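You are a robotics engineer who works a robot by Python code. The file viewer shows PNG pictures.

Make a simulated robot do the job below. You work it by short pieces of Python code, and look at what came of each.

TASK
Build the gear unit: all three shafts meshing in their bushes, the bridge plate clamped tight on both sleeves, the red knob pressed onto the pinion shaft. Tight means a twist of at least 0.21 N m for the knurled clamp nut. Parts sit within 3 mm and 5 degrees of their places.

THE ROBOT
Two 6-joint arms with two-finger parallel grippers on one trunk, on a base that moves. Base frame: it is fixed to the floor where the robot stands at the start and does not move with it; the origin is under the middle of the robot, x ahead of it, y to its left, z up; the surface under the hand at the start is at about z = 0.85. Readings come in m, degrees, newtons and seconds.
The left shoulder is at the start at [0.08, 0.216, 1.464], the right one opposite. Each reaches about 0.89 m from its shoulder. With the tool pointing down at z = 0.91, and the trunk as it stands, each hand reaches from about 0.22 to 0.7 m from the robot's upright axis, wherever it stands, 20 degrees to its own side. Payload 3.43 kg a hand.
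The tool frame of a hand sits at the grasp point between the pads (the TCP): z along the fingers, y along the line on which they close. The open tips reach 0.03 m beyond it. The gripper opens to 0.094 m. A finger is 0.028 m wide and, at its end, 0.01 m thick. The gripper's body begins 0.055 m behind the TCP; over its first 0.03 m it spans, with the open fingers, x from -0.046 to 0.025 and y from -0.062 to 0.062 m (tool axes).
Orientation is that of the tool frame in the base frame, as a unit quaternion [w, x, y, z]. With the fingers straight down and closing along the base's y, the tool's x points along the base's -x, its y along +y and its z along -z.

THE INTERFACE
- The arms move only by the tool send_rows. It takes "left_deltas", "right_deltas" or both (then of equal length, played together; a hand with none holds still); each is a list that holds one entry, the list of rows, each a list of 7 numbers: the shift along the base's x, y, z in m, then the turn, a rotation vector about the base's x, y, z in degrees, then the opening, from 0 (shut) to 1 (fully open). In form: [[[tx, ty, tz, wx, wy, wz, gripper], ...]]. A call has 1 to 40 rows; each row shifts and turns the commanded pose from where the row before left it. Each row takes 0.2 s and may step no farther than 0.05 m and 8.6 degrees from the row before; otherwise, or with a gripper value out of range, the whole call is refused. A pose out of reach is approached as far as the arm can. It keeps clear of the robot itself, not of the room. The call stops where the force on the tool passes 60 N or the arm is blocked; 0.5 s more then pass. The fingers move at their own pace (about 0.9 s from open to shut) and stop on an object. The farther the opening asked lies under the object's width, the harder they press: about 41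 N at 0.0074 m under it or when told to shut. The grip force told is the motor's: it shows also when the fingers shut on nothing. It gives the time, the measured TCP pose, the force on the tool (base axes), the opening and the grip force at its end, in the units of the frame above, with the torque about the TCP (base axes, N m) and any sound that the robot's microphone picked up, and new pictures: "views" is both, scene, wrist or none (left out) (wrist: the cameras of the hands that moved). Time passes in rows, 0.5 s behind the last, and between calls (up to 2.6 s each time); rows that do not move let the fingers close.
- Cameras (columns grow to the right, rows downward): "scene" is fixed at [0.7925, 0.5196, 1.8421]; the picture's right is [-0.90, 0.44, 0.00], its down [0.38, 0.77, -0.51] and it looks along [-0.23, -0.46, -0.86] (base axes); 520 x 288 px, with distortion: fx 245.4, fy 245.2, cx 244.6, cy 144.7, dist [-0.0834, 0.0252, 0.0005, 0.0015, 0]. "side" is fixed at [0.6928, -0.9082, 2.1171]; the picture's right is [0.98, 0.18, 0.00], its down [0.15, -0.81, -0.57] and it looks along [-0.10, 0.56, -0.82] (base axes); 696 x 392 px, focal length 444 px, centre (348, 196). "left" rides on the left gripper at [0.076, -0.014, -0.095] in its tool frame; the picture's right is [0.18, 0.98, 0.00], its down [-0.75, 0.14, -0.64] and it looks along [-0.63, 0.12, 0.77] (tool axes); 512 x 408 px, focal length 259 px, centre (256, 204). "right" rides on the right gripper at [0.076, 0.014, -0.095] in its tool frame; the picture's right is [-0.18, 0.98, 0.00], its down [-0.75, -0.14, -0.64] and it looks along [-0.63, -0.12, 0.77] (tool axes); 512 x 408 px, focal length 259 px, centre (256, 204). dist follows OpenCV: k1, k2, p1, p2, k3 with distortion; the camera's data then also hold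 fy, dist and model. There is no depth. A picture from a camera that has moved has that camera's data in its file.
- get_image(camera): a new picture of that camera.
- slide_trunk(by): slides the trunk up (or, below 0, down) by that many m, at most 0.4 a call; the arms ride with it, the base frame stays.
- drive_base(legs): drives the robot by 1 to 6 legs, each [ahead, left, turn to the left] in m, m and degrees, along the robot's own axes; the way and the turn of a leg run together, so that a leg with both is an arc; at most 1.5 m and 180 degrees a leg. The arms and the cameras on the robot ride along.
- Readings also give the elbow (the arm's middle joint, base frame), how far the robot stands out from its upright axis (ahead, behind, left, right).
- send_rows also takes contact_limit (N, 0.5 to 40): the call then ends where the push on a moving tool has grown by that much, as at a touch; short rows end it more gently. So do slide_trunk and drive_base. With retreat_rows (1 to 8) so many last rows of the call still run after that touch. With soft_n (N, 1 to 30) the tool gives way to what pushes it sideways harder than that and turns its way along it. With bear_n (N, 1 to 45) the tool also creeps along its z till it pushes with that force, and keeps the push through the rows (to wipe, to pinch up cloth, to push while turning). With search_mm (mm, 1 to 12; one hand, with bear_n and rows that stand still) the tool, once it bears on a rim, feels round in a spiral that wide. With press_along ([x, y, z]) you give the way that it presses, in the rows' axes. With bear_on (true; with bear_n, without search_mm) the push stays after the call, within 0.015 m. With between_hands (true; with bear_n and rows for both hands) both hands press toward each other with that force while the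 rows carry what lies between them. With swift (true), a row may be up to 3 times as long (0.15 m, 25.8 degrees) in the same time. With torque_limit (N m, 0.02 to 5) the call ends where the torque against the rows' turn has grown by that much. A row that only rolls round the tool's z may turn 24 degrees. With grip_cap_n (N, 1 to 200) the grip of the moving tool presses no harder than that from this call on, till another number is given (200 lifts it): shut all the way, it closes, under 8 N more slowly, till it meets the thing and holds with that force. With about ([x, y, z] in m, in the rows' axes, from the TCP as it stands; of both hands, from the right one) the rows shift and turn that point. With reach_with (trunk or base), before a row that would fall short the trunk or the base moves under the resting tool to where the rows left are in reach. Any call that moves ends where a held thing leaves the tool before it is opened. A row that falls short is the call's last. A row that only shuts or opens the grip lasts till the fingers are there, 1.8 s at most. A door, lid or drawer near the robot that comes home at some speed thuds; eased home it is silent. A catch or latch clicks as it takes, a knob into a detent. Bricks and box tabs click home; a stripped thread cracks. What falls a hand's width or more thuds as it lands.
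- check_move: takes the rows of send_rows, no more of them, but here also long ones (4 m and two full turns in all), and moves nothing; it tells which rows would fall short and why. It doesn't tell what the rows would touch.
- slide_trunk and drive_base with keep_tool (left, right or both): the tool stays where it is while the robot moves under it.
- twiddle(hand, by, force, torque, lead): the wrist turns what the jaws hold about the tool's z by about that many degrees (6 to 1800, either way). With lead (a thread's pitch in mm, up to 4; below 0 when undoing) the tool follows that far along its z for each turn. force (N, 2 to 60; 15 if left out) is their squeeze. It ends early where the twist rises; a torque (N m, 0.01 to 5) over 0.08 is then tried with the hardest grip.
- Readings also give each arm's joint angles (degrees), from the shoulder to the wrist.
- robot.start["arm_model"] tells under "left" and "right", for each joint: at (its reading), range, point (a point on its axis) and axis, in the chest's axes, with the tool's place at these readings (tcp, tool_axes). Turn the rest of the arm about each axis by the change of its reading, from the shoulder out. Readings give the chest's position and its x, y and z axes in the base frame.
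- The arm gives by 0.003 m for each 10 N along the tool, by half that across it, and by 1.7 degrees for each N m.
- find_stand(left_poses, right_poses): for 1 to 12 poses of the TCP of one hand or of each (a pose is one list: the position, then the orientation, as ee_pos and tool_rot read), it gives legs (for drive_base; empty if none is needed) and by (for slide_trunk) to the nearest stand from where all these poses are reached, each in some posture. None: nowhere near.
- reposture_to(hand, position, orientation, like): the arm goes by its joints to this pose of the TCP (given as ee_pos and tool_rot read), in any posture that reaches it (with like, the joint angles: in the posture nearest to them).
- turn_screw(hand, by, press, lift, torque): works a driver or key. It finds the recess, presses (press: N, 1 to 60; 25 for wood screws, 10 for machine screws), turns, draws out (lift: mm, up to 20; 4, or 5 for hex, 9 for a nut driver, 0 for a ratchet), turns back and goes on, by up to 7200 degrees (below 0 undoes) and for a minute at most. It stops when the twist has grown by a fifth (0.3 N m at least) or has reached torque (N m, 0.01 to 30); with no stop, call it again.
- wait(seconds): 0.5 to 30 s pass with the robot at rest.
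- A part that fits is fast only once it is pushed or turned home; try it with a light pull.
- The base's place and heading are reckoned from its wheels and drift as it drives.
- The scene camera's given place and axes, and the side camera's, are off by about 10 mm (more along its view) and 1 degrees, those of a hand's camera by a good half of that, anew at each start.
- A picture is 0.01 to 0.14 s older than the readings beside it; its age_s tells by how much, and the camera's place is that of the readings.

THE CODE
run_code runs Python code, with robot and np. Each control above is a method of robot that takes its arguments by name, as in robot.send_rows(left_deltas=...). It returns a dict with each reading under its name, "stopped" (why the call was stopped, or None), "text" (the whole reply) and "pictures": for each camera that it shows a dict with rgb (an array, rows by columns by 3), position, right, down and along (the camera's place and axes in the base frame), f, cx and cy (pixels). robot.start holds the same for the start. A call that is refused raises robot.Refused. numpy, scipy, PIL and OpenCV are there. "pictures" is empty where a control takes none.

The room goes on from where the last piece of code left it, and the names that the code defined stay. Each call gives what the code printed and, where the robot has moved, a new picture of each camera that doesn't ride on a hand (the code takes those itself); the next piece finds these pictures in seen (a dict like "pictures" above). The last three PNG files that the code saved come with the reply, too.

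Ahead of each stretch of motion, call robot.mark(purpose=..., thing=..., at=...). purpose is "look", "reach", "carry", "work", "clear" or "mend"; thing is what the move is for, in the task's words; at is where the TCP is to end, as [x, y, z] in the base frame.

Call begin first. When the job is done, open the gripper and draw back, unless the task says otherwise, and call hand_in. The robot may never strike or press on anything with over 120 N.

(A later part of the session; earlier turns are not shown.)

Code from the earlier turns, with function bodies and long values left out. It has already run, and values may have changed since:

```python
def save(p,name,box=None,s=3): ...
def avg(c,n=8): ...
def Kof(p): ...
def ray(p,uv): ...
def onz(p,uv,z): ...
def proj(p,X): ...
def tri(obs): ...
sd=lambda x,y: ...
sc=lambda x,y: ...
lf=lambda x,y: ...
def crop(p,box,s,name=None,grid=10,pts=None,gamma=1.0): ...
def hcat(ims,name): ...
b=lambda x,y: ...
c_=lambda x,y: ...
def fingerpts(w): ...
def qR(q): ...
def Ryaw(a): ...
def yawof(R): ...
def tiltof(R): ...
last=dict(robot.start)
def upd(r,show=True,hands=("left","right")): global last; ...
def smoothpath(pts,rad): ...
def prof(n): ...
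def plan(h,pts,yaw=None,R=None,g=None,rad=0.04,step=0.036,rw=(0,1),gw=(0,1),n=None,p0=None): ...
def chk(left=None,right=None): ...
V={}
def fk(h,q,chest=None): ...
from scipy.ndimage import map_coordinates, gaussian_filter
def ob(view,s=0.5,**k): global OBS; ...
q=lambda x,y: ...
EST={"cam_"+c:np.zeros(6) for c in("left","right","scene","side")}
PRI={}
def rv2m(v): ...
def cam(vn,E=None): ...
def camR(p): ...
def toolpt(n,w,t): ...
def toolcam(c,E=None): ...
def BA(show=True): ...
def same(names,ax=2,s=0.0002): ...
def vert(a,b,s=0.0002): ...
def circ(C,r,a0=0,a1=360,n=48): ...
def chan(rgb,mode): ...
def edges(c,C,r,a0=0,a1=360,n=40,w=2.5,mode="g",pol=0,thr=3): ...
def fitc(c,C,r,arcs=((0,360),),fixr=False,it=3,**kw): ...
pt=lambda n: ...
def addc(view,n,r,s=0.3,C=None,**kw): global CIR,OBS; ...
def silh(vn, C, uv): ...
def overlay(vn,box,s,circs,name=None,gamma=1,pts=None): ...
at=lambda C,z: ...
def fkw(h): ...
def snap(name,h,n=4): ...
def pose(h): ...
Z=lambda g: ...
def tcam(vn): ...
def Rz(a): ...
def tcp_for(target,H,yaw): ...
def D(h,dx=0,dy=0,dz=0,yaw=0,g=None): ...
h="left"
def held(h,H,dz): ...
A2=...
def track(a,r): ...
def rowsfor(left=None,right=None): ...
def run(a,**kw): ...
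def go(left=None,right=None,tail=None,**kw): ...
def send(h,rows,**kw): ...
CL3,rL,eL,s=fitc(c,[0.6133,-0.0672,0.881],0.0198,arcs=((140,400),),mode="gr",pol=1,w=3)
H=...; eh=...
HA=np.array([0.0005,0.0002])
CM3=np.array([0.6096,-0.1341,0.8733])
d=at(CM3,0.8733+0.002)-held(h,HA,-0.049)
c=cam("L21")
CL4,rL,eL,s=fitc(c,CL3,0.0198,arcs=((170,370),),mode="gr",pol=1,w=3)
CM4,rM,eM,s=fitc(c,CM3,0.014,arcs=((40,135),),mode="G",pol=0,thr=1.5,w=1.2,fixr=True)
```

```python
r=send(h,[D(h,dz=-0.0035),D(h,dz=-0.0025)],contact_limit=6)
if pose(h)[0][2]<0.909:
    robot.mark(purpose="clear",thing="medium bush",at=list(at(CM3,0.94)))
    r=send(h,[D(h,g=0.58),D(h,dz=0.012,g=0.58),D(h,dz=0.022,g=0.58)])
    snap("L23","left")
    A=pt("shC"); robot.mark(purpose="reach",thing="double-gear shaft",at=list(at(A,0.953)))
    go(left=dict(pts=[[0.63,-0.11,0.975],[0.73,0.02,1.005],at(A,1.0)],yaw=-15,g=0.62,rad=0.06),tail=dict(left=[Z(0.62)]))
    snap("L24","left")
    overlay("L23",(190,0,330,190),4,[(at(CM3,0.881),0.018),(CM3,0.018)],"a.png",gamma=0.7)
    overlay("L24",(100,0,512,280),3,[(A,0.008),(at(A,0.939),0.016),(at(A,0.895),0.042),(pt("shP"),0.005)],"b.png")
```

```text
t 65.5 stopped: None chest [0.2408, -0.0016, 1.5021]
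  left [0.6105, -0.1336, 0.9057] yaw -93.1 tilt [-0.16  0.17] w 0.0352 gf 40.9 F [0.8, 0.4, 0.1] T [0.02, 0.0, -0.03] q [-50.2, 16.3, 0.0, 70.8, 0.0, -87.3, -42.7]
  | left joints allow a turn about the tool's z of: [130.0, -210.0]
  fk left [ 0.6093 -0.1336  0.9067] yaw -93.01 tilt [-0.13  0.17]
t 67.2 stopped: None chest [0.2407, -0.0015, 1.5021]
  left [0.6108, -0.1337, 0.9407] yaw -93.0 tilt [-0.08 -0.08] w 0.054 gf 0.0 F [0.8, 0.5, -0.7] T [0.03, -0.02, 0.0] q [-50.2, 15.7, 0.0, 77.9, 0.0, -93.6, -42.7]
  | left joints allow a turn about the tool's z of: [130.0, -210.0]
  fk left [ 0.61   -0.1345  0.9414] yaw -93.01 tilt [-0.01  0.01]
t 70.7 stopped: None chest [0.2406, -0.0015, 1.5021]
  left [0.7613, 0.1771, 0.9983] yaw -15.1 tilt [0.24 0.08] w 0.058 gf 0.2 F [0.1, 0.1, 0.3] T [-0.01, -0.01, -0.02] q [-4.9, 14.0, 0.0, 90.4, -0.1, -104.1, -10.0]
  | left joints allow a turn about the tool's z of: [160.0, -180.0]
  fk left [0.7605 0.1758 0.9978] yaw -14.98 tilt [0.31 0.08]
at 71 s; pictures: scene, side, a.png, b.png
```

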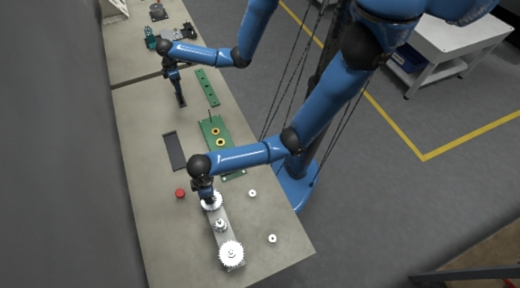

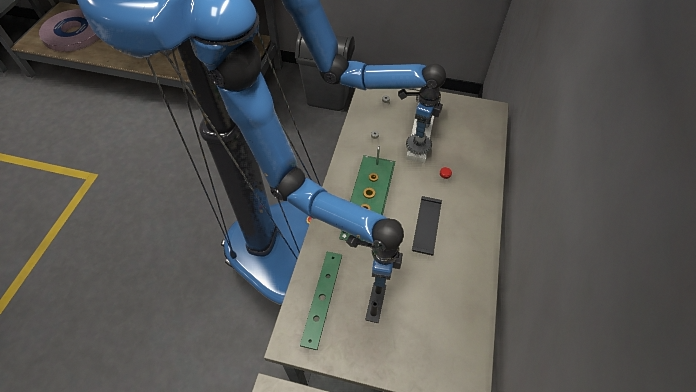

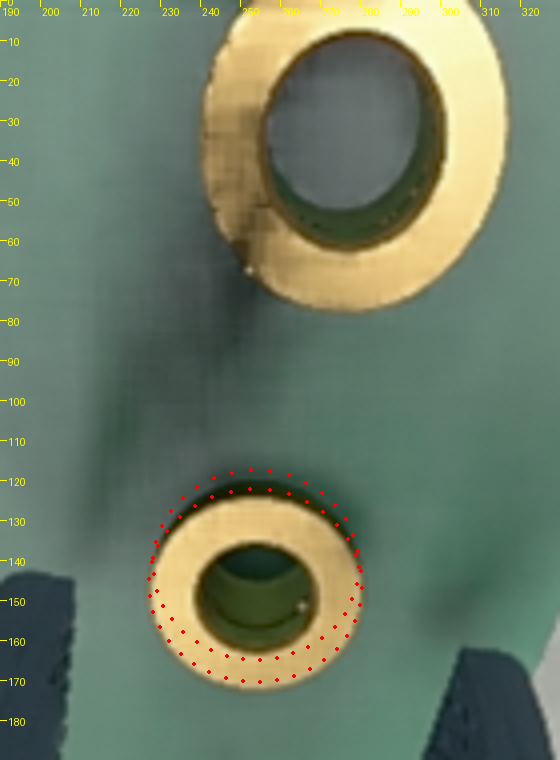

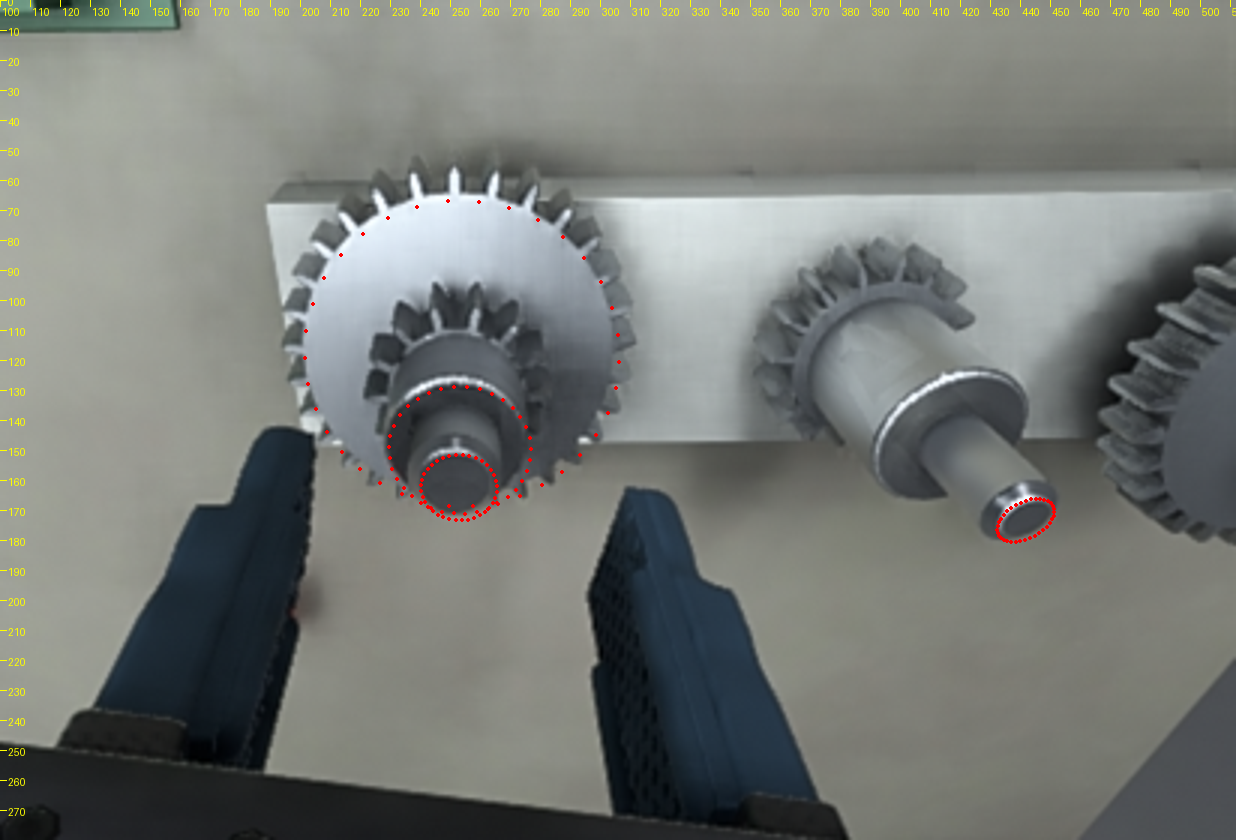

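```python
Cc=pt("shC")+[-0.0012,0,0]; Cp=pt("shP")+[-0.001,-0.0005,0]
EST["v_L24"]=np.zeros(6)
E1=[];E2=[]
E2.append(addc("L24","gC",0.042,C=at(Cc,0.895),arcs=((100,250),),mode="g",pol=-1,w=2.5)); E1.append(addc("L1","gC",0.042,C=at(pt("shC"),0.895),arcs=((110,260),),mode="g",pol=-1,w=2))
ob("L24",0.5,shC=(252.5,161),shP=(441.3,172.2),rackRnT=(189,67.5))
E2.append(addc("L24","hP",0.016,C=at(Cp,0.939),arcs=((-90,-10),(90,130)),mode="g",pol=1,w=2.5)); E1.append(addc("L1","hP",0.016,C=at(pt("shP"),0.939),arcs=((-100,-35),(60,110)),mode="g",pol=1,w=2))
EST["p_bushL"]=at(pt("boreL"),0.881);EST["p_bushM"]=at(pt("boreM"),0.881)
PRI["bL"]=lambda E:(E["p_bushL"][:2]-E["p_boreL"][:2])/0.0002; PRI["bM"]=lambda E:(E["p_bushM"][:2]-E["p_boreM"][:2])/0.0002
addc("L17","bushL",0.0198,C=[0.6145,-0.067,0.881],mode="gr",pol=1,w=3);addc("L17","bushS",0.0158,C=[0.619,0.001,0.881],mode="gr",pol=1,w=3)
addc("L20","bushL",0.0198,C=CL3,arcs=((140,400),),mode="gr",pol=1,w=3);addc("L20","boreM",0.014,C=CM3,arcs=((5,170),),mode="G",pol=0,thr=1.5,w=2)
addc("L23","bushL",0.0198,C=CL3+[0,-0.001,0],arcs=((140,400),),mode="gr",pol=1,w=3);addc("L23","bushM",0.0178,C=[0.6096,-0.1355,0.881],mode="gr",pol=1,w=3)
addc("L18","bushA",0.0178,C=A2,arcs=((-145,85),),mode="rb",pol=-1,w=3)
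PRI["vC"]=vert("shC","gC",0.0004);PRI["vP"]=vert("shP","hP",0.0004)
BA(["cam_l","cam_r","p_bore","p_bush","_gC","_hP","p_sh","v_L2","v_L1","rack"])
hcat([crop(V["L24"],(185,45,320,180),6,pts=np.vstack(E2)),crop(V["L24"],(345,70,465,190),6,pts=np.vstack(E2))],"a.png")
```

```text
L24 gC [0.7592 0.1744 0.895 ] dia 0.0819 15 sd 0.09 mm
L1 gC [0.7605 0.1751 0.895 ] dia 0.0823 15 sd 0.08 mm
L24 hP [0.7667 0.2846 0.939 ] dia 0.0308 12 sd 0.11 mm
L1 hP [0.7673 0.2846 0.939 ] dia 0.0321 11 sd 0.15 mm
L17 bushL [ 0.6149 -0.0668  0.881 ] dia 0.0399 45 sd 0.12 mm
L17 bushS [0.6193 0.0013 0.881 ] dia 0.0319 45 sd 0.10 mm
L20 bushL [ 0.6135 -0.0683  0.881 ] dia 0.0399 32 sd 0.08 mm
L20 boreM [ 0.6096 -0.1343  0.8733] dia 0.0287 17 sd 0.14 mm
L23 bushL [ 0.6141 -0.0691  0.881 ] dia 0.0399 30 sd 0.09 mm
L23 bushM [ 0.6099 -0.1355  0.881 ] dia 0.0362 45 sd 0.07 mm
L18 bushA [0.7909 0.0539 0.8731] dia 0.0354 26 sd 0.11 mm
cost 125.0 n 1161 outliers [('L0', 'bushC', array([-0.9,  1.1])), ('L12', 'knob', array([-0.1,  2. ])), ('si0', 'shP', array([0. , 1.4])), ('L0', 'f0', array([ 0.6, -1.1])), ('R3', 'f0', array([0.8, 1.2]))]
cam_left [ 0.0075  0.0003 -0.0035 -0.0032 -0.0024 -0.0048] sd mm [0.3 0.2 0.7 1.8 1.2 1. ]
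cam_right [-0.0007  0.0015  0.0003 -0.0044 -0.0118  0.003 ] sd mm [0.3 0.2 0.7 1.9 1.4 1. ]
p_boreS [0.6192 0.002  0.8734] sd mm [0.3 0.3 0.8]
p_boreL [ 0.6149 -0.0669  0.8733] sd mm [0.3 0.3 0.8]
p_boreM [ 0.611  -0.1328  0.8734] sd mm [0.3 0.3 0.8]
p_bushA [0.7909 0.0541 0.8734] sd mm [0.5 0.3 0.9]
p_bushB [0.9125 0.1994 0.8733] sd mm [0.5 0.4 0.9]
p_bushC [ 0.8976 -0.1781  0.8732] sd mm [0.6 0.4 0.9]
p_shC [0.7604 0.1749 0.9551] sd mm [0.9 0.4 1.3]
p_shP [0.7668 0.2842 0.9699] sd mm [0.9 0.6 1.2]
p_rackRnT [0.7221 0.1272 0.8735] sd mm [0.7 0.5 1.4]
p_rackRnB [0.7222 0.1272 0.8498] sd mm [0.7 0.5 1.4]
v_L1 [-0.     -0.0001  0.0003 -0.0001 -0.0002  0.0001] sd mm [0.4 0.4 0.4 0.9 0.9 0.9]
v_L2 [-0.0002 -0.0003 -0.0001 -0.0001  0.0001 -0.0002] sd mm [0.4 0.3 0.5 1.  1.  1. ]
p_bushC2 [ 0.8846 -0.2394  0.8733] sd mm [0.6 0.6 0.9]
p_bushS [0.6193 0.0017 0.8809] sd mm [0.3 0.3 0.9]
v_L12 [-0.001  -0.     -0.0003  0.0001  0.0006  0.0001] sd mm [0.3 0.2 0.3 0.9 1.  0.8]
v_L13 [ 0.0003  0.0002  0.0004  0.0001 -0.     -0.    ] sd mm [0.3 0.2 0.3 0.9 1.  0.9]
v_L14 [ 0.0004  0.0008 -0.0001  0.0001 -0.      0.0004] sd mm [0.3 0.2 0.3 0.9 1.  0.9]
v_L24 [ 0.0006  0.0001  0.0002  0.0002 -0.0003  0.0001] sd mm [0.5 0.3 0.4 1.  1.  1. ]
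r_gC [0.0413] sd mm [0.3]
p_gC [0.7603 0.1746 0.8943] sd mm [0.9 0.3 1.4]
r_hP [0.0155] sd mm [0.1]
p_hP [0.7666 0.2844 0.9402] sd mm [0.9 0.6 1.3]
p_bushL [ 0.6149 -0.0669  0.8809] sd mm [0.3 0.3 0.9]
p_bushM [ 0.6108 -0.1328  0.8823] sd mm [0.3 0.4 1. ]
v_L17 [-0.0002 -0.0001  0.0005  0.0001  0.0002  0.    ] sd mm [0.3 0.2 0.4 1.  1.  1. ]
v_L18 [ 0.0002  0.     -0.0001  0.     -0.      0.    ] sd mm [0.4 0.4 0.4 1.  1.  1. ]
v_L20 [ 0.0014  0.0011  0.0001  0.0001 -0.0002 -0.0002] sd mm [0.3 0.3 0.4 1.  1.  1. ]
v_L23 [ 0.0009  0.0018 -0.      0.0002 -0.0002  0.0001] sd mm [0.3 0.3 0.4 1.  1.  1. ]
at 71 s; pictures: a.png
```

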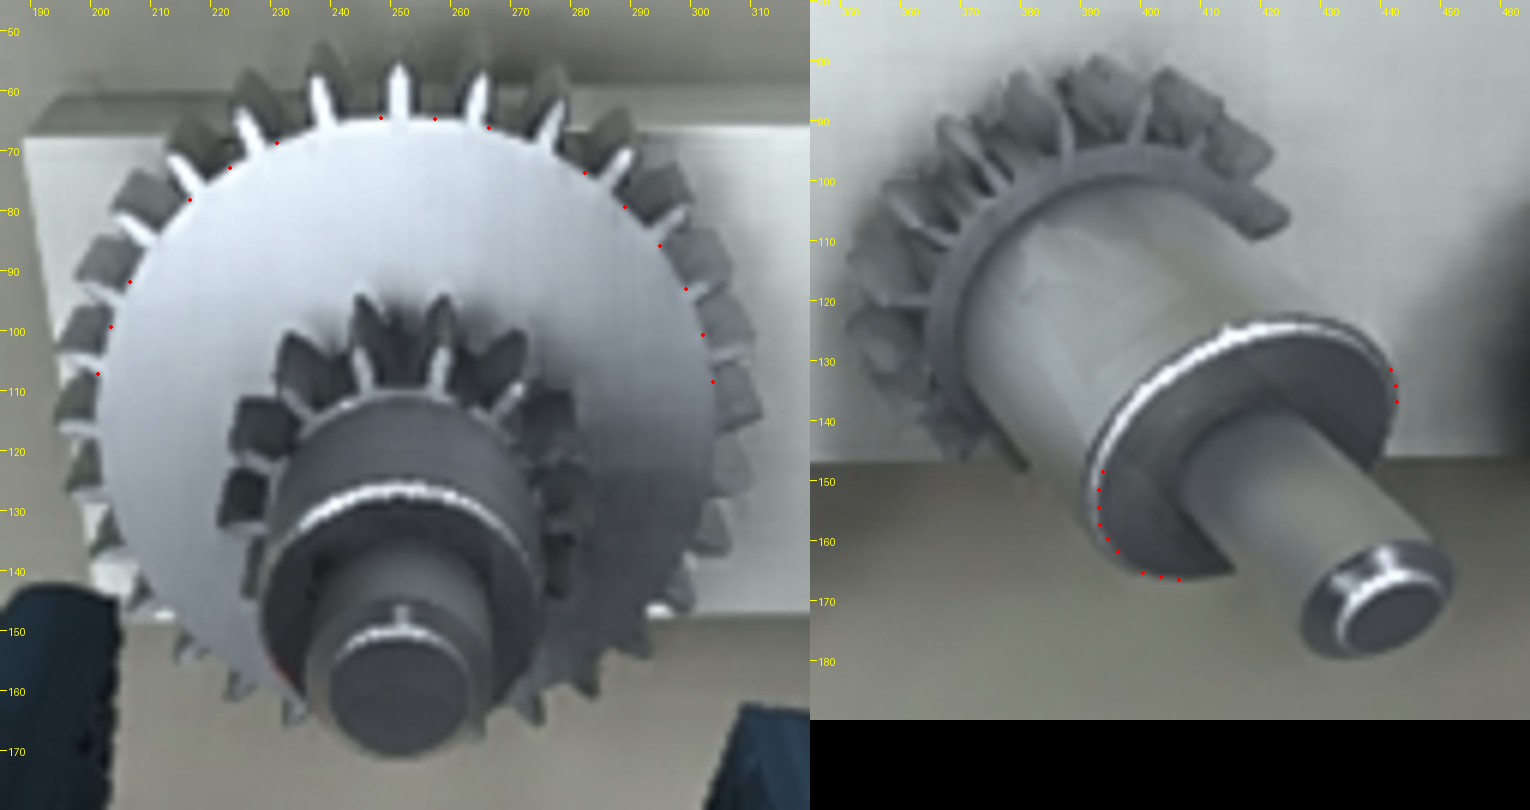

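```python
def zof(vn,C,r,uv):
    c=cam(vn); f=lambda z:np.linalg.norm(onz(c,uv,z[0])[:2]-C[:2])-r
    d=ray(c,uv)[0]; o=c["position"]; a=d[:2]@d[:2]; b_=2*d[:2]@(o[:2]-C[:2]); cc=((o[:2]-C[:2])**2).sum()-r*r
    t=(-b_-np.sqrt(b_*b_-4*a*cc))/(2*a); X=o+t*d; return round(X[2],4),round(np.degrees(np.arctan2(X[1]-C[1],X[0]-C[0])),1)
Cc,Cp=pt("gC"),pt("hP")
print("small gear top",zof("L24",Cc,0.01725,(251.5,109.8)),"hub top",zof("L24",Cc,0.016,(251.5,125)),"big top",zof("L24",Cc,0.04125,(251.5,64.3)))
print("small tooth tip top/bottom",zof("L24",Cc,0.024,(258.6,102.2)),zof("L24",Cc,0.024,(259,93.7)))
print("big tooth tip top/bottom",zof("L24",Cc,0.048,(237.8,57.3)),zof("L24",Cc,0.048,(238.8,52)),zof("L24",Cc,0.048,(223.5,63.3)),zof("L24",Cc,0.048,(226.6,56.5)))
print("pinion top",zof("L24",Cp,0.02025,(388,96.5)),"tip top/bot",zof("L24",Cp,0.027,(402,87)),zof("L24",Cp,0.027,(404,81)),zof("L24",Cp,0.027,(424.8,105.7)),zof("L24",Cp,0.027,(422,95.5)))
def phase(c,C,z,r,N,a0,a1,show=None):
    a=np.arange(a0,a1,0.25); X=np.c_[C[0]+r*np.cos(np.radians(a)),C[1]+r*np.sin(np.radians(a)),np.full(len(a),z)]; u=proj(c,X)
    v=map_coordinates(c["rgb"].astype(float).mean(2),[u[:,1]-0.5,u[:,0]-0.5],order=1); v=(v-v.mean())*np.hanning(len(v))
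    f=(v*np.exp(1j*N*np.radians(a))).sum(); return round((np.degrees(np.angle(f))/N)%(360/N),2),round(abs(f)/np.abs(v).sum(),2)
c=cam("L24")
for N in(28,30,32): print(N,phase(c,Cc,0.8943,0.044,N,115,215))
for N in(13,14,15,16): print(N,phase(c,Cc,0.912,0.0195,N,100,235))
```

```text
small gear top (np.float64(0.9154), np.float64(177.6)) hub top (np.float64(0.9381), np.float64(176.4)) big top (np.float64(0.8937), np.float64(176.6))
small tooth tip top/bottom (np.float64(0.9187), np.float64(165.3)) (np.float64(0.9008), np.float64(164.4))
big tooth tip top/bottom (np.float64(0.9011), np.float64(-172.7)) (np.float64(0.8832), np.float64(-172.3)) (np.float64(0.904), np.float64(-160.8)) (np.float64(0.8833), np.float64(-161.1))
pinion top (np.float64(0.8961), np.float64(-158.8)) tip top/bot (np.float64(0.902), np.float64(-176.1)) (np.float64(0.8869), np.float64(167.0)) (np.float64(0.9382), np.float64(-172.8)) (np.float64(0.9211), np.float64(173.6))
28 (np.float64(9.81), np.float64(0.59))
30 (np.float64(8.38), np.float64(0.65))
32 (np.float64(7.13), np.float64(0.49))
13 (np.float64(24.61), np.float64(0.71))
14 (np.float64(9.2), np.float64(0.68))
15 (np.float64(19.88), np.float64(0.57))
16 (np.float64(6.76), np.float64(0.41))
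at 71 s; pictures: none, as the robot has not moved
```

```python
A=at(pt("gC")-EST["v_L24"][:3],0.952)
r=go(left=dict(pts=[at(A,0.98),A],yaw=-15,g=0.54,step=0.018),tail=dict(left=[Z(0.54),Z(0)]))
snap("L25","left"); zC=pose(h)[0][2]
if 0.029<last["left_width"]<0.034:
    robot.mark(purpose="carry",thing="double-gear shaft",at=list(at(pt("boreL"),0.96)))
    r=send(h,[D(h,dz=z) for z in(0.004,0.008,0.012,0.014,0.012)],contact_limit=20)
    snap("L26","left")
    hcat([crop(V["L25"],(160,50,350,270),3.5),crop(V["L26"],(160,50,350,270),3.5)],"a.png")
```

```text
t 72.8 stopped: None chest [0.2404, -0.0017, 1.5021]
  left [0.76, 0.1746, 0.9534] yaw -15.1 tilt [0.13 0.1 ] w 0.0323 gf 40.8 F [-1.3, -1.4, -0.5] T [0.03, 0.0, 0.01] q [-5.1, 13.5, 0.0, 82.9, -0.2, -96.2, -9.7]
  | left joints allow a turn about the tool's z of: [160.0, -180.0]
  fk left [0.7599 0.1745 0.9523] yaw -14.89 tilt [0.23 0.19]
t 76.0 stopped: None chest [0.2431, -0.0002, 1.5021]
  left [0.7618, 0.1748, 1.0025] yaw -14.9 tilt [0. 0.] w 0.0323 gf 40.3 F [0.7, 0.4, -12.7] T [-0.03, -0.05, 0.01] q [-5.2, 14.2, 0.0, 91.1, 0.0, -105.2, -9.6]
  | left joints allow a turn about the tool's z of: [160.0, -180.0]
  fk left [0.7619 0.1742 1.0024] yaw -14.91 tilt [ 0.03 -0.03]
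at 76 s; pictures: scene, side, a.png
```

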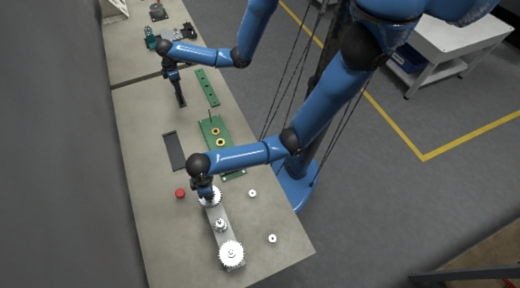

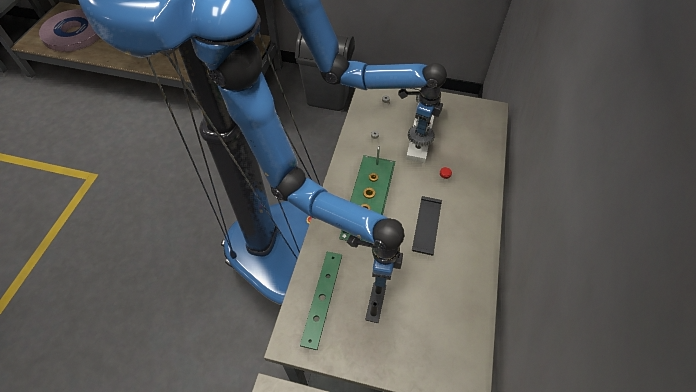

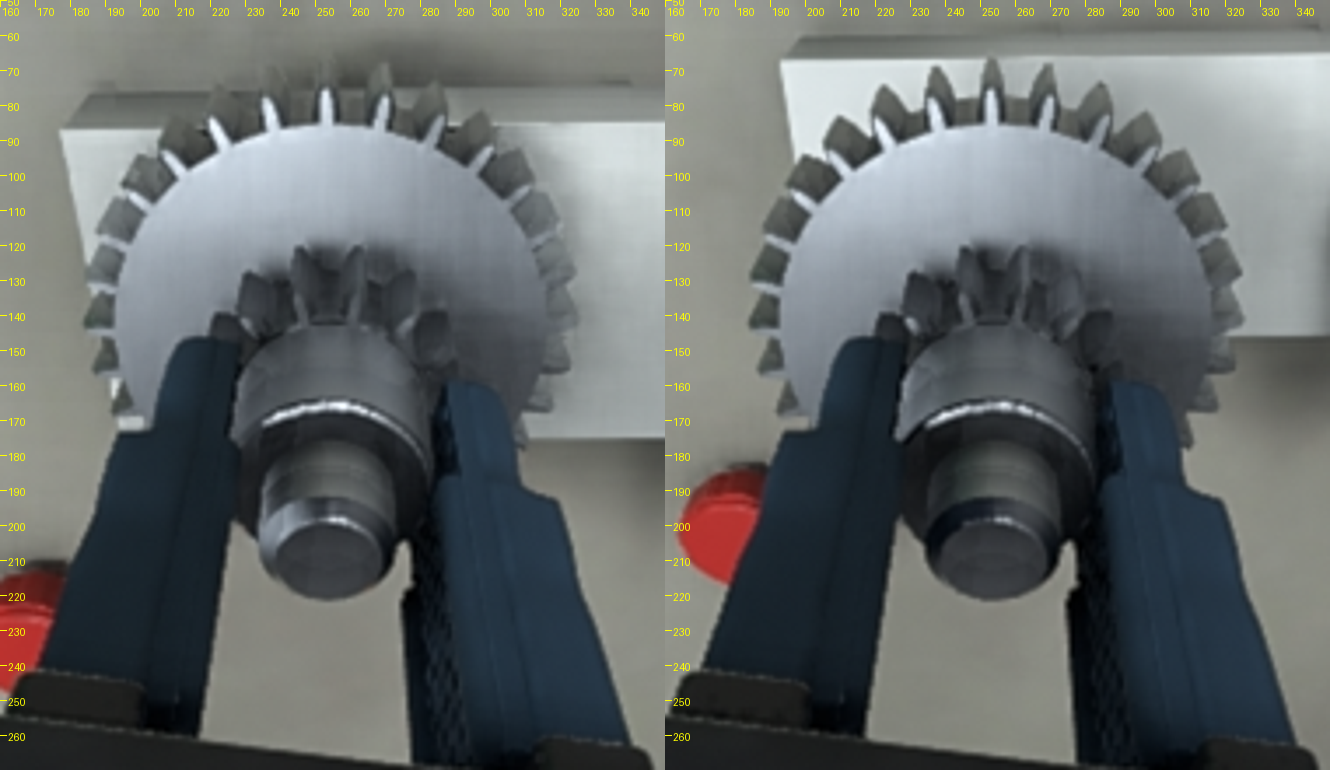

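```python
tc=tcam("L26")
G,rg,eg,s=fitc(tc,[0,0,-0.058],0.04125,arcs=((115,245),),mode="g",pol=-1,w=2.5,fixr=True); print("gear",G,s)
T_,rt,et,s=fitc(tc,[0,0,0.0027],0.008,arcs=((-70,70),),mode="g",pol=1,w=2.5); print("top",T_,2*rt,s)
go(left=dict(pts=[[0.74,-0.04,1.0],at(pt("boreL"),0.992)],yaw=-5,rad=0.09,step=0.03),tail=dict(left=[Z(0)]*2))
snap("L27","left"); snap("si27","side")
overlay("L27",(0,0,512,280),2.5,[(pt("bushS"),0.016),(pt("bushM"),0.018),(pt("studRbot"),0.004),(pt("studLbot"),0.004),(pt("studRtop"),0.004),(pt("studLtop"),0.004)],"a.png")
```

```text
gear [-0.      0.0001 -0.058 ] 9.171014140517507e-05
top [-0.0018  0.0001  0.0027] 0.01900139843623954 6.124609551157817e-05
t 79.5 stopped: None chest [0.2434, -0.0011, 1.5031]
  left [0.6125, -0.0651, 0.993] yaw -5.3 tilt [-0.11  0.01] w 0.0323 gf 40.5 F [-0.1, 0.2, -12.1] T [0.02, 0.0, 0.04] q [-43.8, 8.2, 0.0, 97.3, 0.0, -105.6, 38.7]
  | left joints allow a turn about the tool's z of: [210.0, -130.0]
  fk left [ 0.614  -0.0656  0.9938] yaw -5.21 tilt [-0.12  0.08]
at 80 s; pictures: scene, side, a.png
```

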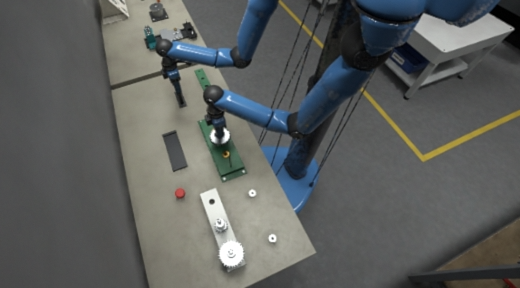

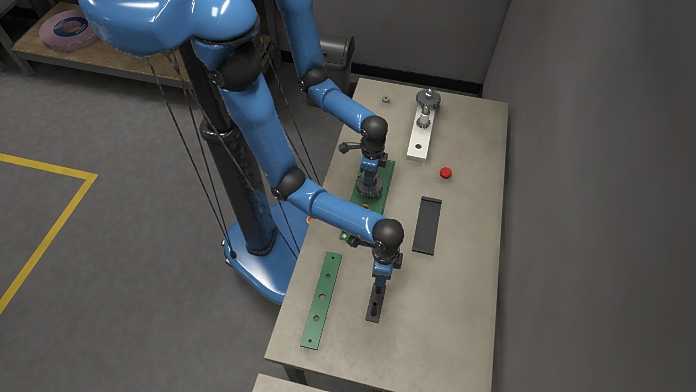

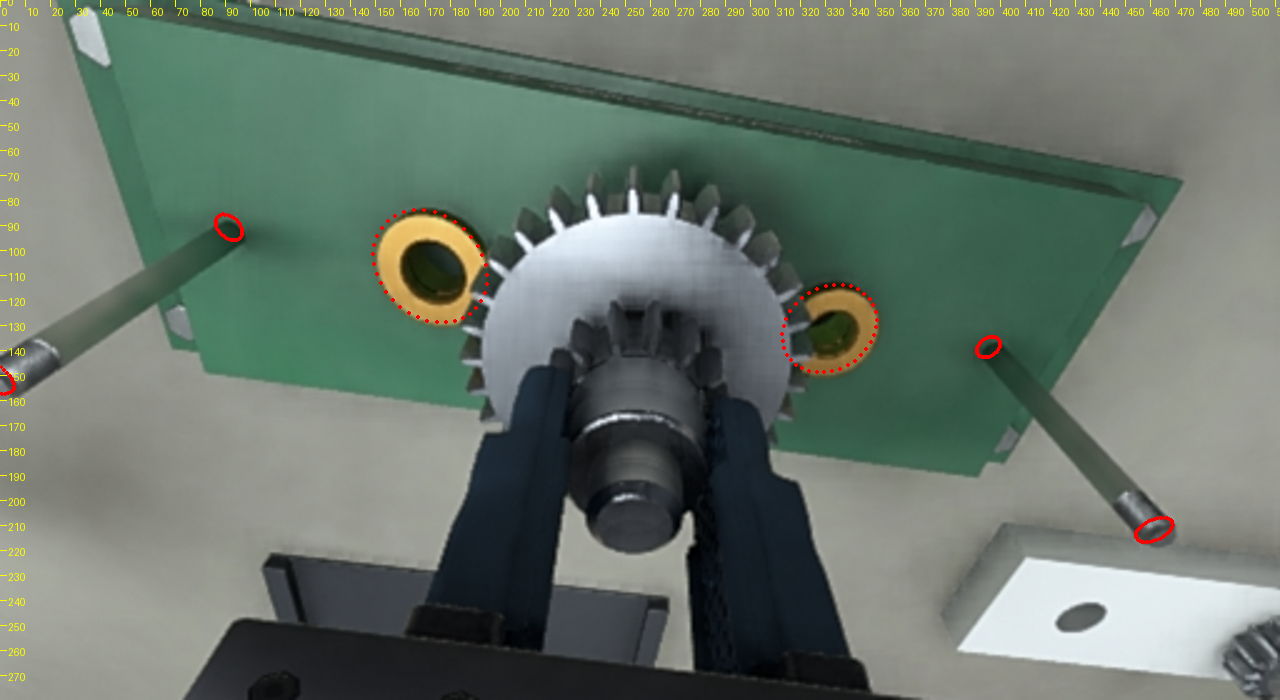

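```python
c=cam("L27")
for z in(0.8795,0.881):
    Sx,rS,eS,s1=fitc(c,at(pt("bushS"),z),0.016,arcs=((-30,200),),mode="gr",pol=1,w=3)
    Mx,rM,eM,s2=fitc(c,at(pt("bushM"),z),0.018,arcs=((130,380),),mode="gr",pol=1,w=3)
    Lx=Sx+(Mx-Sx)*0.069/0.135; print(Sx,2*rS,s1,Mx,2*rM,s2,np.linalg.norm(Mx-Sx),"L",Lx)
G2,rg,eg,s=fitc(tcam("L27"),[0,0,-0.058],0.04125,arcs=((115,245),),mode="g",pol=-1,w=2.5,fixr=True); print("gear",G2,s)
print("journal end",held(h,[0,0],-0.10))
crop(V["L27"],(140,55,365,165),5,"a.png",pts=np.vstack([eS,eM,eg]))
```

```text
[0.6213 0.0033 0.8795] 0.03262925870331336 0.00014031401521149653 [ 0.613  -0.1326  0.8795] 0.036815173223930145 0.0001514267864546991 0.13619955134041245 L [ 0.6171 -0.0662  0.8795]
[0.6207 0.0028 0.881 ] 0.032403071569527826 0.0001362635939564939 [ 0.6124 -0.1322  0.881 ] 0.0365499701902641 0.0001231920721643976 0.13526811562712646 L [ 0.6164 -0.0662  0.881 ]
gear [-0.      0.0001 -0.058 ] 6.632788853024561e-05
journal end [ 0.6138 -0.0655  0.8938]
at 80 s; pictures: a.png
```

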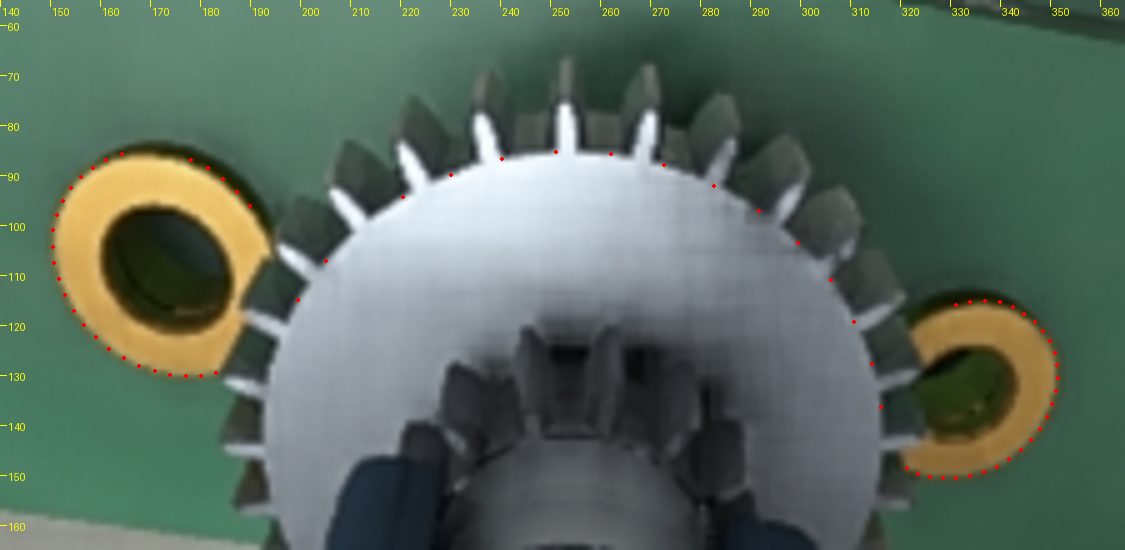

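```python
r=send(h,[D(h,0.0016,-0.0005,-0.002),D(h,0.0008,-0.0002,-0.002)]+[D(h,dz=-0.003)]*4+[D(h,dz=-0.0045)]*4+[D(h,dz=-0.002)],contact_limit=7)
snap("L28","left"); c=cam("L28")
Sx,rS,eS,s1=fitc(c,at(pt("bushS"),0.881),0.016,arcs=((-30,200),),mode="gr",pol=1,w=3)
Mx,rM,eM,s2=fitc(c,at(pt("bushM"),0.881),0.018,arcs=((130,380),),mode="gr",pol=1,w=3)
Lx=Sx+(Mx-Sx)*0.069/0.135; print(Sx,2*rS,s1,Mx,2*rM,s2,np.linalg.norm(Mx-Sx),"L",Lx,"journal",held(h,[0,0],-0.10))
crop(V["L28"],(110,55,400,225),4,"a.png",pts=np.vstack([eS,eM]))
```

```text
t 82.4 stopped: stopped in row 11 (left hand): the force on the tool changed by as much as was asked; the commanded pose now lies on the row's line, as far along as the tool got chest [0.2434, -0.0007, 1.503]
  left [0.6165, -0.0682, 0.96] yaw -5.2 tilt [-0.09  0.46] w 0.0323 gf 40.9 F [-0.1, 2.3, -11.0] T [0.19, 0.0, 0.0] q [-43.9, 8.4, 0.0, 91.2, -0.3, -99.9, 38.7]
  | left joints allow a turn about the tool's z of: [210.0, -130.0]
  | stopped in row 11 (left hand): the force on the tool changed by as much as was asked; the commanded pose now lies on the row's line, as far along as the tool got
  fk left [ 0.617  -0.0678  0.9613] yaw -5.26 tilt [-0.06  0.42]
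[0.6211 0.0026 0.881 ] 0.032472503417029695 9.824604116006099e-05 [ 0.6127 -0.1324  0.881 ] 0.036285187860231626 9.744588506392661e-05 0.1352579169751998 L [ 0.6168 -0.0664  0.881 ] journal [ 0.6169 -0.0671  0.8613]
at 82 s; pictures: scene, side, a.png
```

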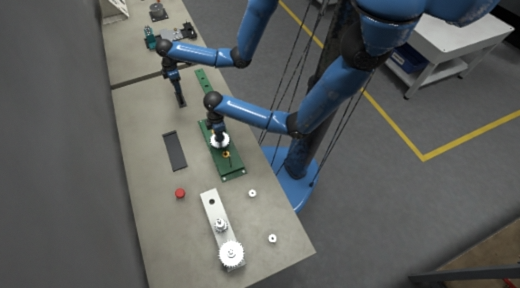

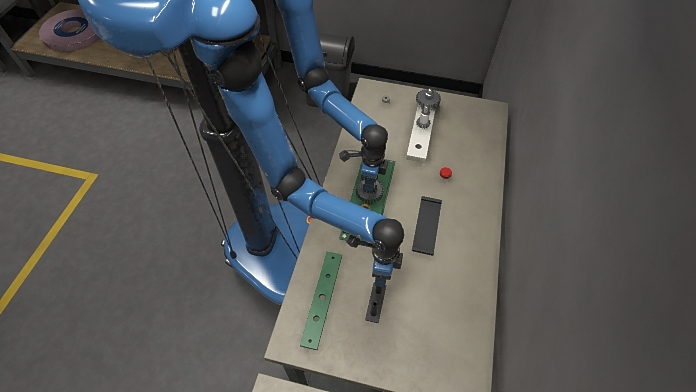

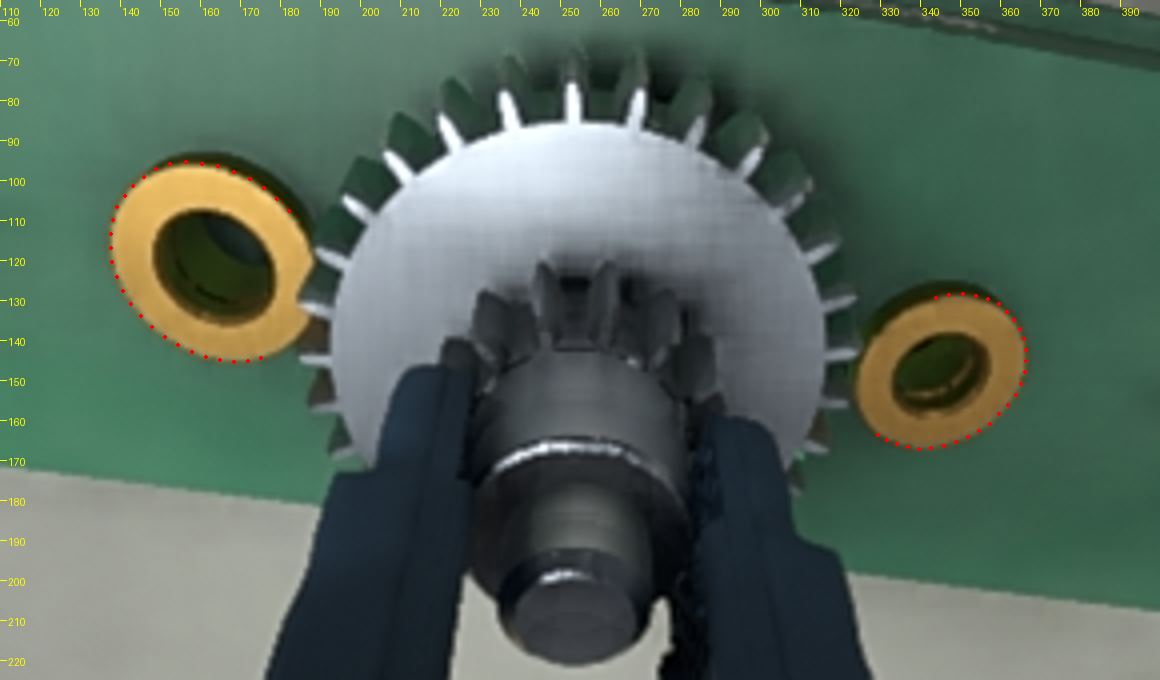

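```python
robot.mark(purpose="clear",thing="double-gear shaft",at=list(at(pt("boreL"),1.01)))
r=send(h,[D(h,0,0.0008,-0.0015),D(h,g=0.6),D(h,dz=0.012,g=0.6),D(h,dz=0.024,g=0.6),D(h,dz=0.016,g=0.6)])
snap("L29","left")
A=pt("hP"); robot.mark(purpose="reach",thing="pinion shaft",at=list(at(A,0.952)))
go(left=dict(pts=[[0.72,0.0,1.025],at(A,1.025),at(A,1.005)],yaw=0,g=0.6,rad=0.07),tail=dict(left=[Z(0.6)]))
snap("L30","left")
G=at(pt("boreL"),0.902)
overlay("L29",(100,40,400,200),4,[(G,0.04125),(at(G,0.9628),0.008),(pt("bushS"),0.016),(pt("bushM"),0.018)],"a.png")
overlay("L30",(150,30,512,250),3.5,[(A,0.016),(pt("shP"),0.005),(at(A,0.8943),0.02025)],"b.png")
```

```text
t 84.9 stopped: None chest [0.241, 0.0002, 1.5028]
  left [0.6177, -0.0678, 1.0099] yaw -5.3 tilt [0.01 0.23] w 0.0561 gf 0.1 F [-0.8, -0.5, 0.4] T [-0.01, 0.0, -0.01] q [-43.6, 9.5, 0.0, 98.8, -0.1, -108.3, 38.4]
  | left joints allow a turn about the tool's z of: [210.0, -130.0]
  fk left [ 0.6172 -0.067   1.0112] yaw -5.28 tilt [0.07 0.07]
t 88.5 stopped: None chest [0.2411, 0.0004, 1.5028]
  left [0.7662, 0.2855, 1.0042] yaw 0.2 tilt [ 0.   -0.23] w 0.0561 gf 0.0 F [-0.5, 0.1, -0.4] T [0.02, -0.01, -0.02] q [9.3, 15.7, 0.0, 89.1, 0.3, -104.9, -8.9]
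  | left joints allow a turn about the tool's z of: [160.0, -180.0]
  fk left [0.7654 0.2867 1.0044] yaw 0.21 tilt [-0.06 -0.3 ]
at 89 s; pictures: scene, side, a.png, b.png
```

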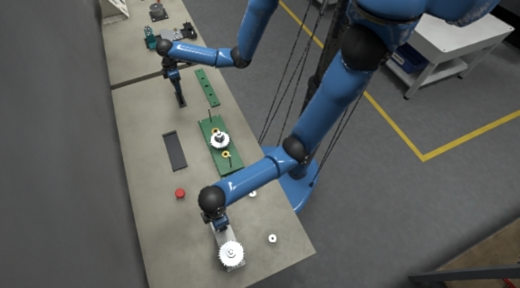

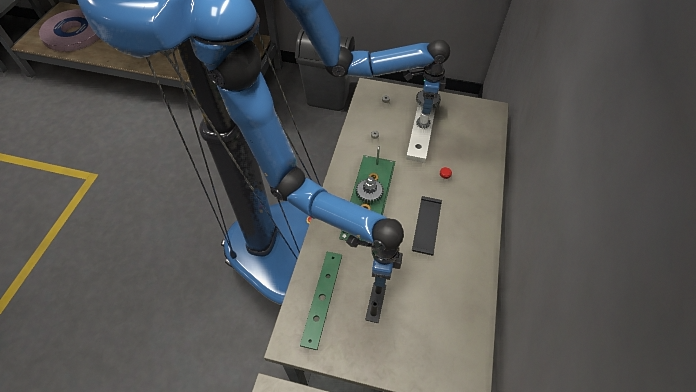

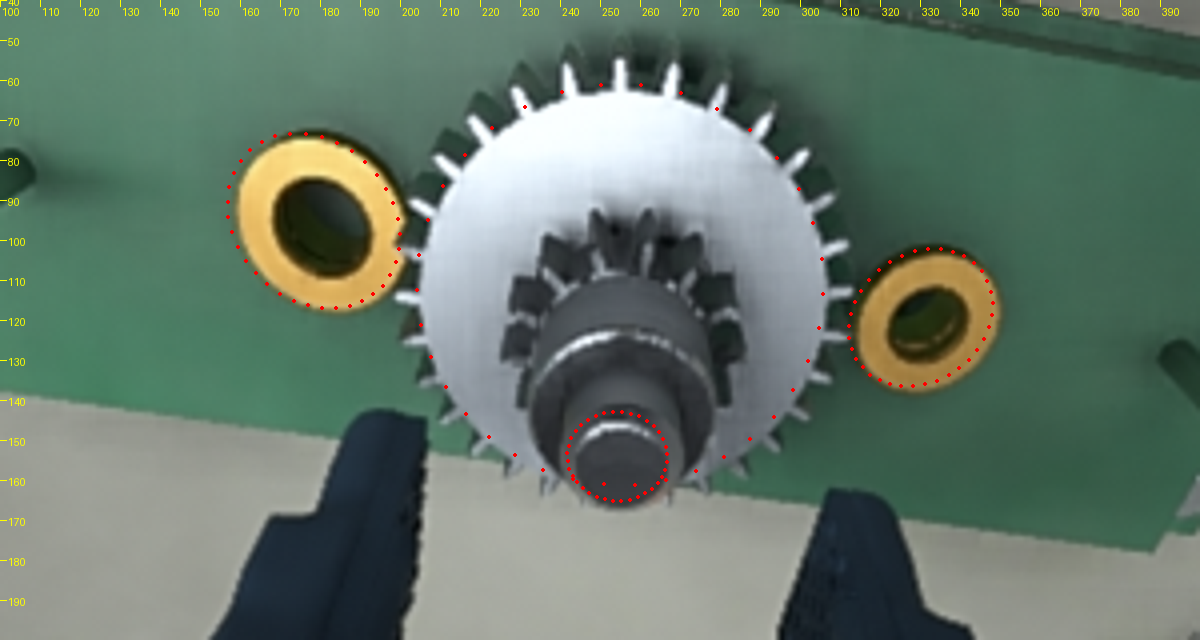

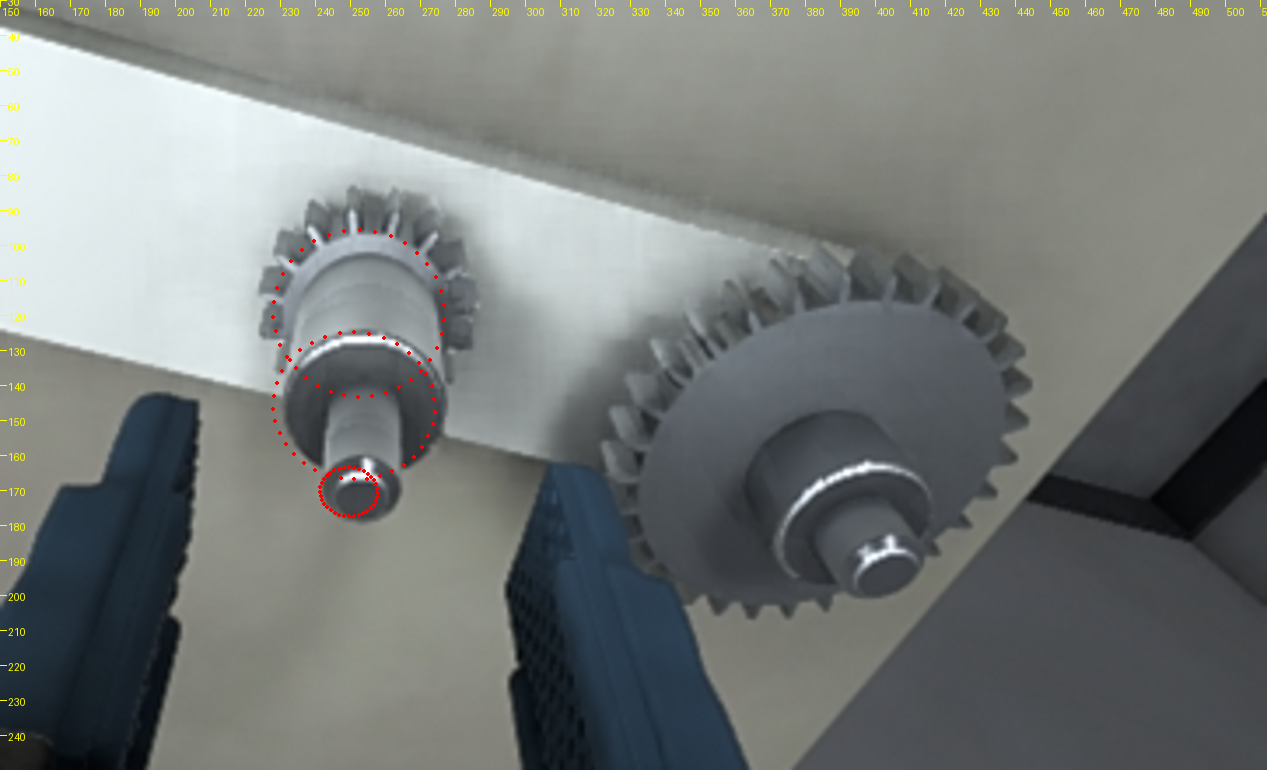

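```python
c=cam("L29")
GC,rg,eg,s=fitc(c,at(pt("boreL"),0.902)+[0.001,0.001,0],0.04125,arcs=((60,300),),mode="g",pol=-1,w=2.5); print("big",GC,2*rg,s)
Sx,rS,eS,s1=fitc(c,at(pt("bushS"),0.881),0.016,arcs=((-60,230),),mode="gr",pol=1,w=3)
Mx,rM,eM,s2=fitc(c,at(pt("bushM"),0.881),0.018,arcs=((130,400),),mode="gr",pol=1,w=3)
print(Sx,2*rS,Mx,2*rM,Sx+(Mx-Sx)*0.069/0.135,"dir",np.degrees(np.arctan2(*(Sx-Mx)[[1,0]])))
print("big phase",phase(c,GC,0.902,0.044,30,120,240),phase(c,GC,0.902,0.044,30,60,150),"small",phase(c,GC,0.922,0.020,14,120,250))
c=cam("L30")
GP,rg,eP,s=fitc(c,at(pt("hP"),0.8943)+[0,0.002,0],0.02025,arcs=((125,235),),mode="g",pol=-1,w=2,fixr=True); print("pinion root",GP,2*rg,s)
HP,rg,eH,s=fitc(c,at(pt("hP"),0.939)+[0,0.002,0],0.016,arcs=((-100,-40),(50,100)),mode="g",pol=1,w=2,fixr=True); print("hub",HP,2*rg,s)
print("tip",onz(c,(252.3,171.2),0.9699))
print("pinion phase",phase(c,GP,0.8943,0.023,16,130,235))
GO,rg,eO,s=fitc(c,[0.773,0.395,0.914],0.04125,arcs=((140,290),),mode="g",pol=1,w=3,fixr=True); print("out root",GO,2*rg,s, "tip",onz(c,(403,193),0.955))
print("out phase",[phase(c,GO,0.914,0.044,N,150,280) for N in(28,30,32)])
def teeth(C,z,r,N,ph): return np.array([[C[0]+r*np.cos(a),C[1]+r*np.sin(a),z] for a in np.radians(ph+np.arange(N)*360/N)])
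php=phase(c,GP,0.8943,0.023,16,130,235)[0]
hcat([crop(V["L30"],(215,75,295,185),7,pts=np.vstack([eP,eH,proj(c,teeth(GP,0.8943,0.025,16,php))])),crop(V["L30"],(315,95,450,210),6,pts=eO)],"a.png")
```

```text
big [ 0.6165 -0.0661  0.902 ] 0.08320683977168215 7.66513823540522e-05
[0.6202 0.0036 0.881 ] 0.03254928082708031 [ 0.6116 -0.1312  0.881 ] 0.03681631255530114 [ 0.6158 -0.0653  0.881 ] dir 86.36105010207555
big phase (np.float64(6.2), np.float64(0.69)) (np.float64(6.15), np.float64(0.69)) small (np.float64(19.18), np.float64(0.69))
pinion root [0.767  0.2866 0.8943] 0.0405 0.00013378232058762206
hub [0.767  0.2864 0.939 ] 0.032 0.00013082625046727494
tip [0.7668 0.2858 0.9699]
pinion phase (np.float64(18.88), np.float64(0.5))
out root [0.7701 0.3914 0.914 ] 0.0825 0.0008287427891465879 tip [0.7733 0.3964 0.955 ]
out phase [(np.float64(5.93), np.float64(0.15)), (np.float64(8.64), np.float64(0.18)), (np.float64(1.09), np.float64(0.21))]
at 89 s; pictures: a.png
```

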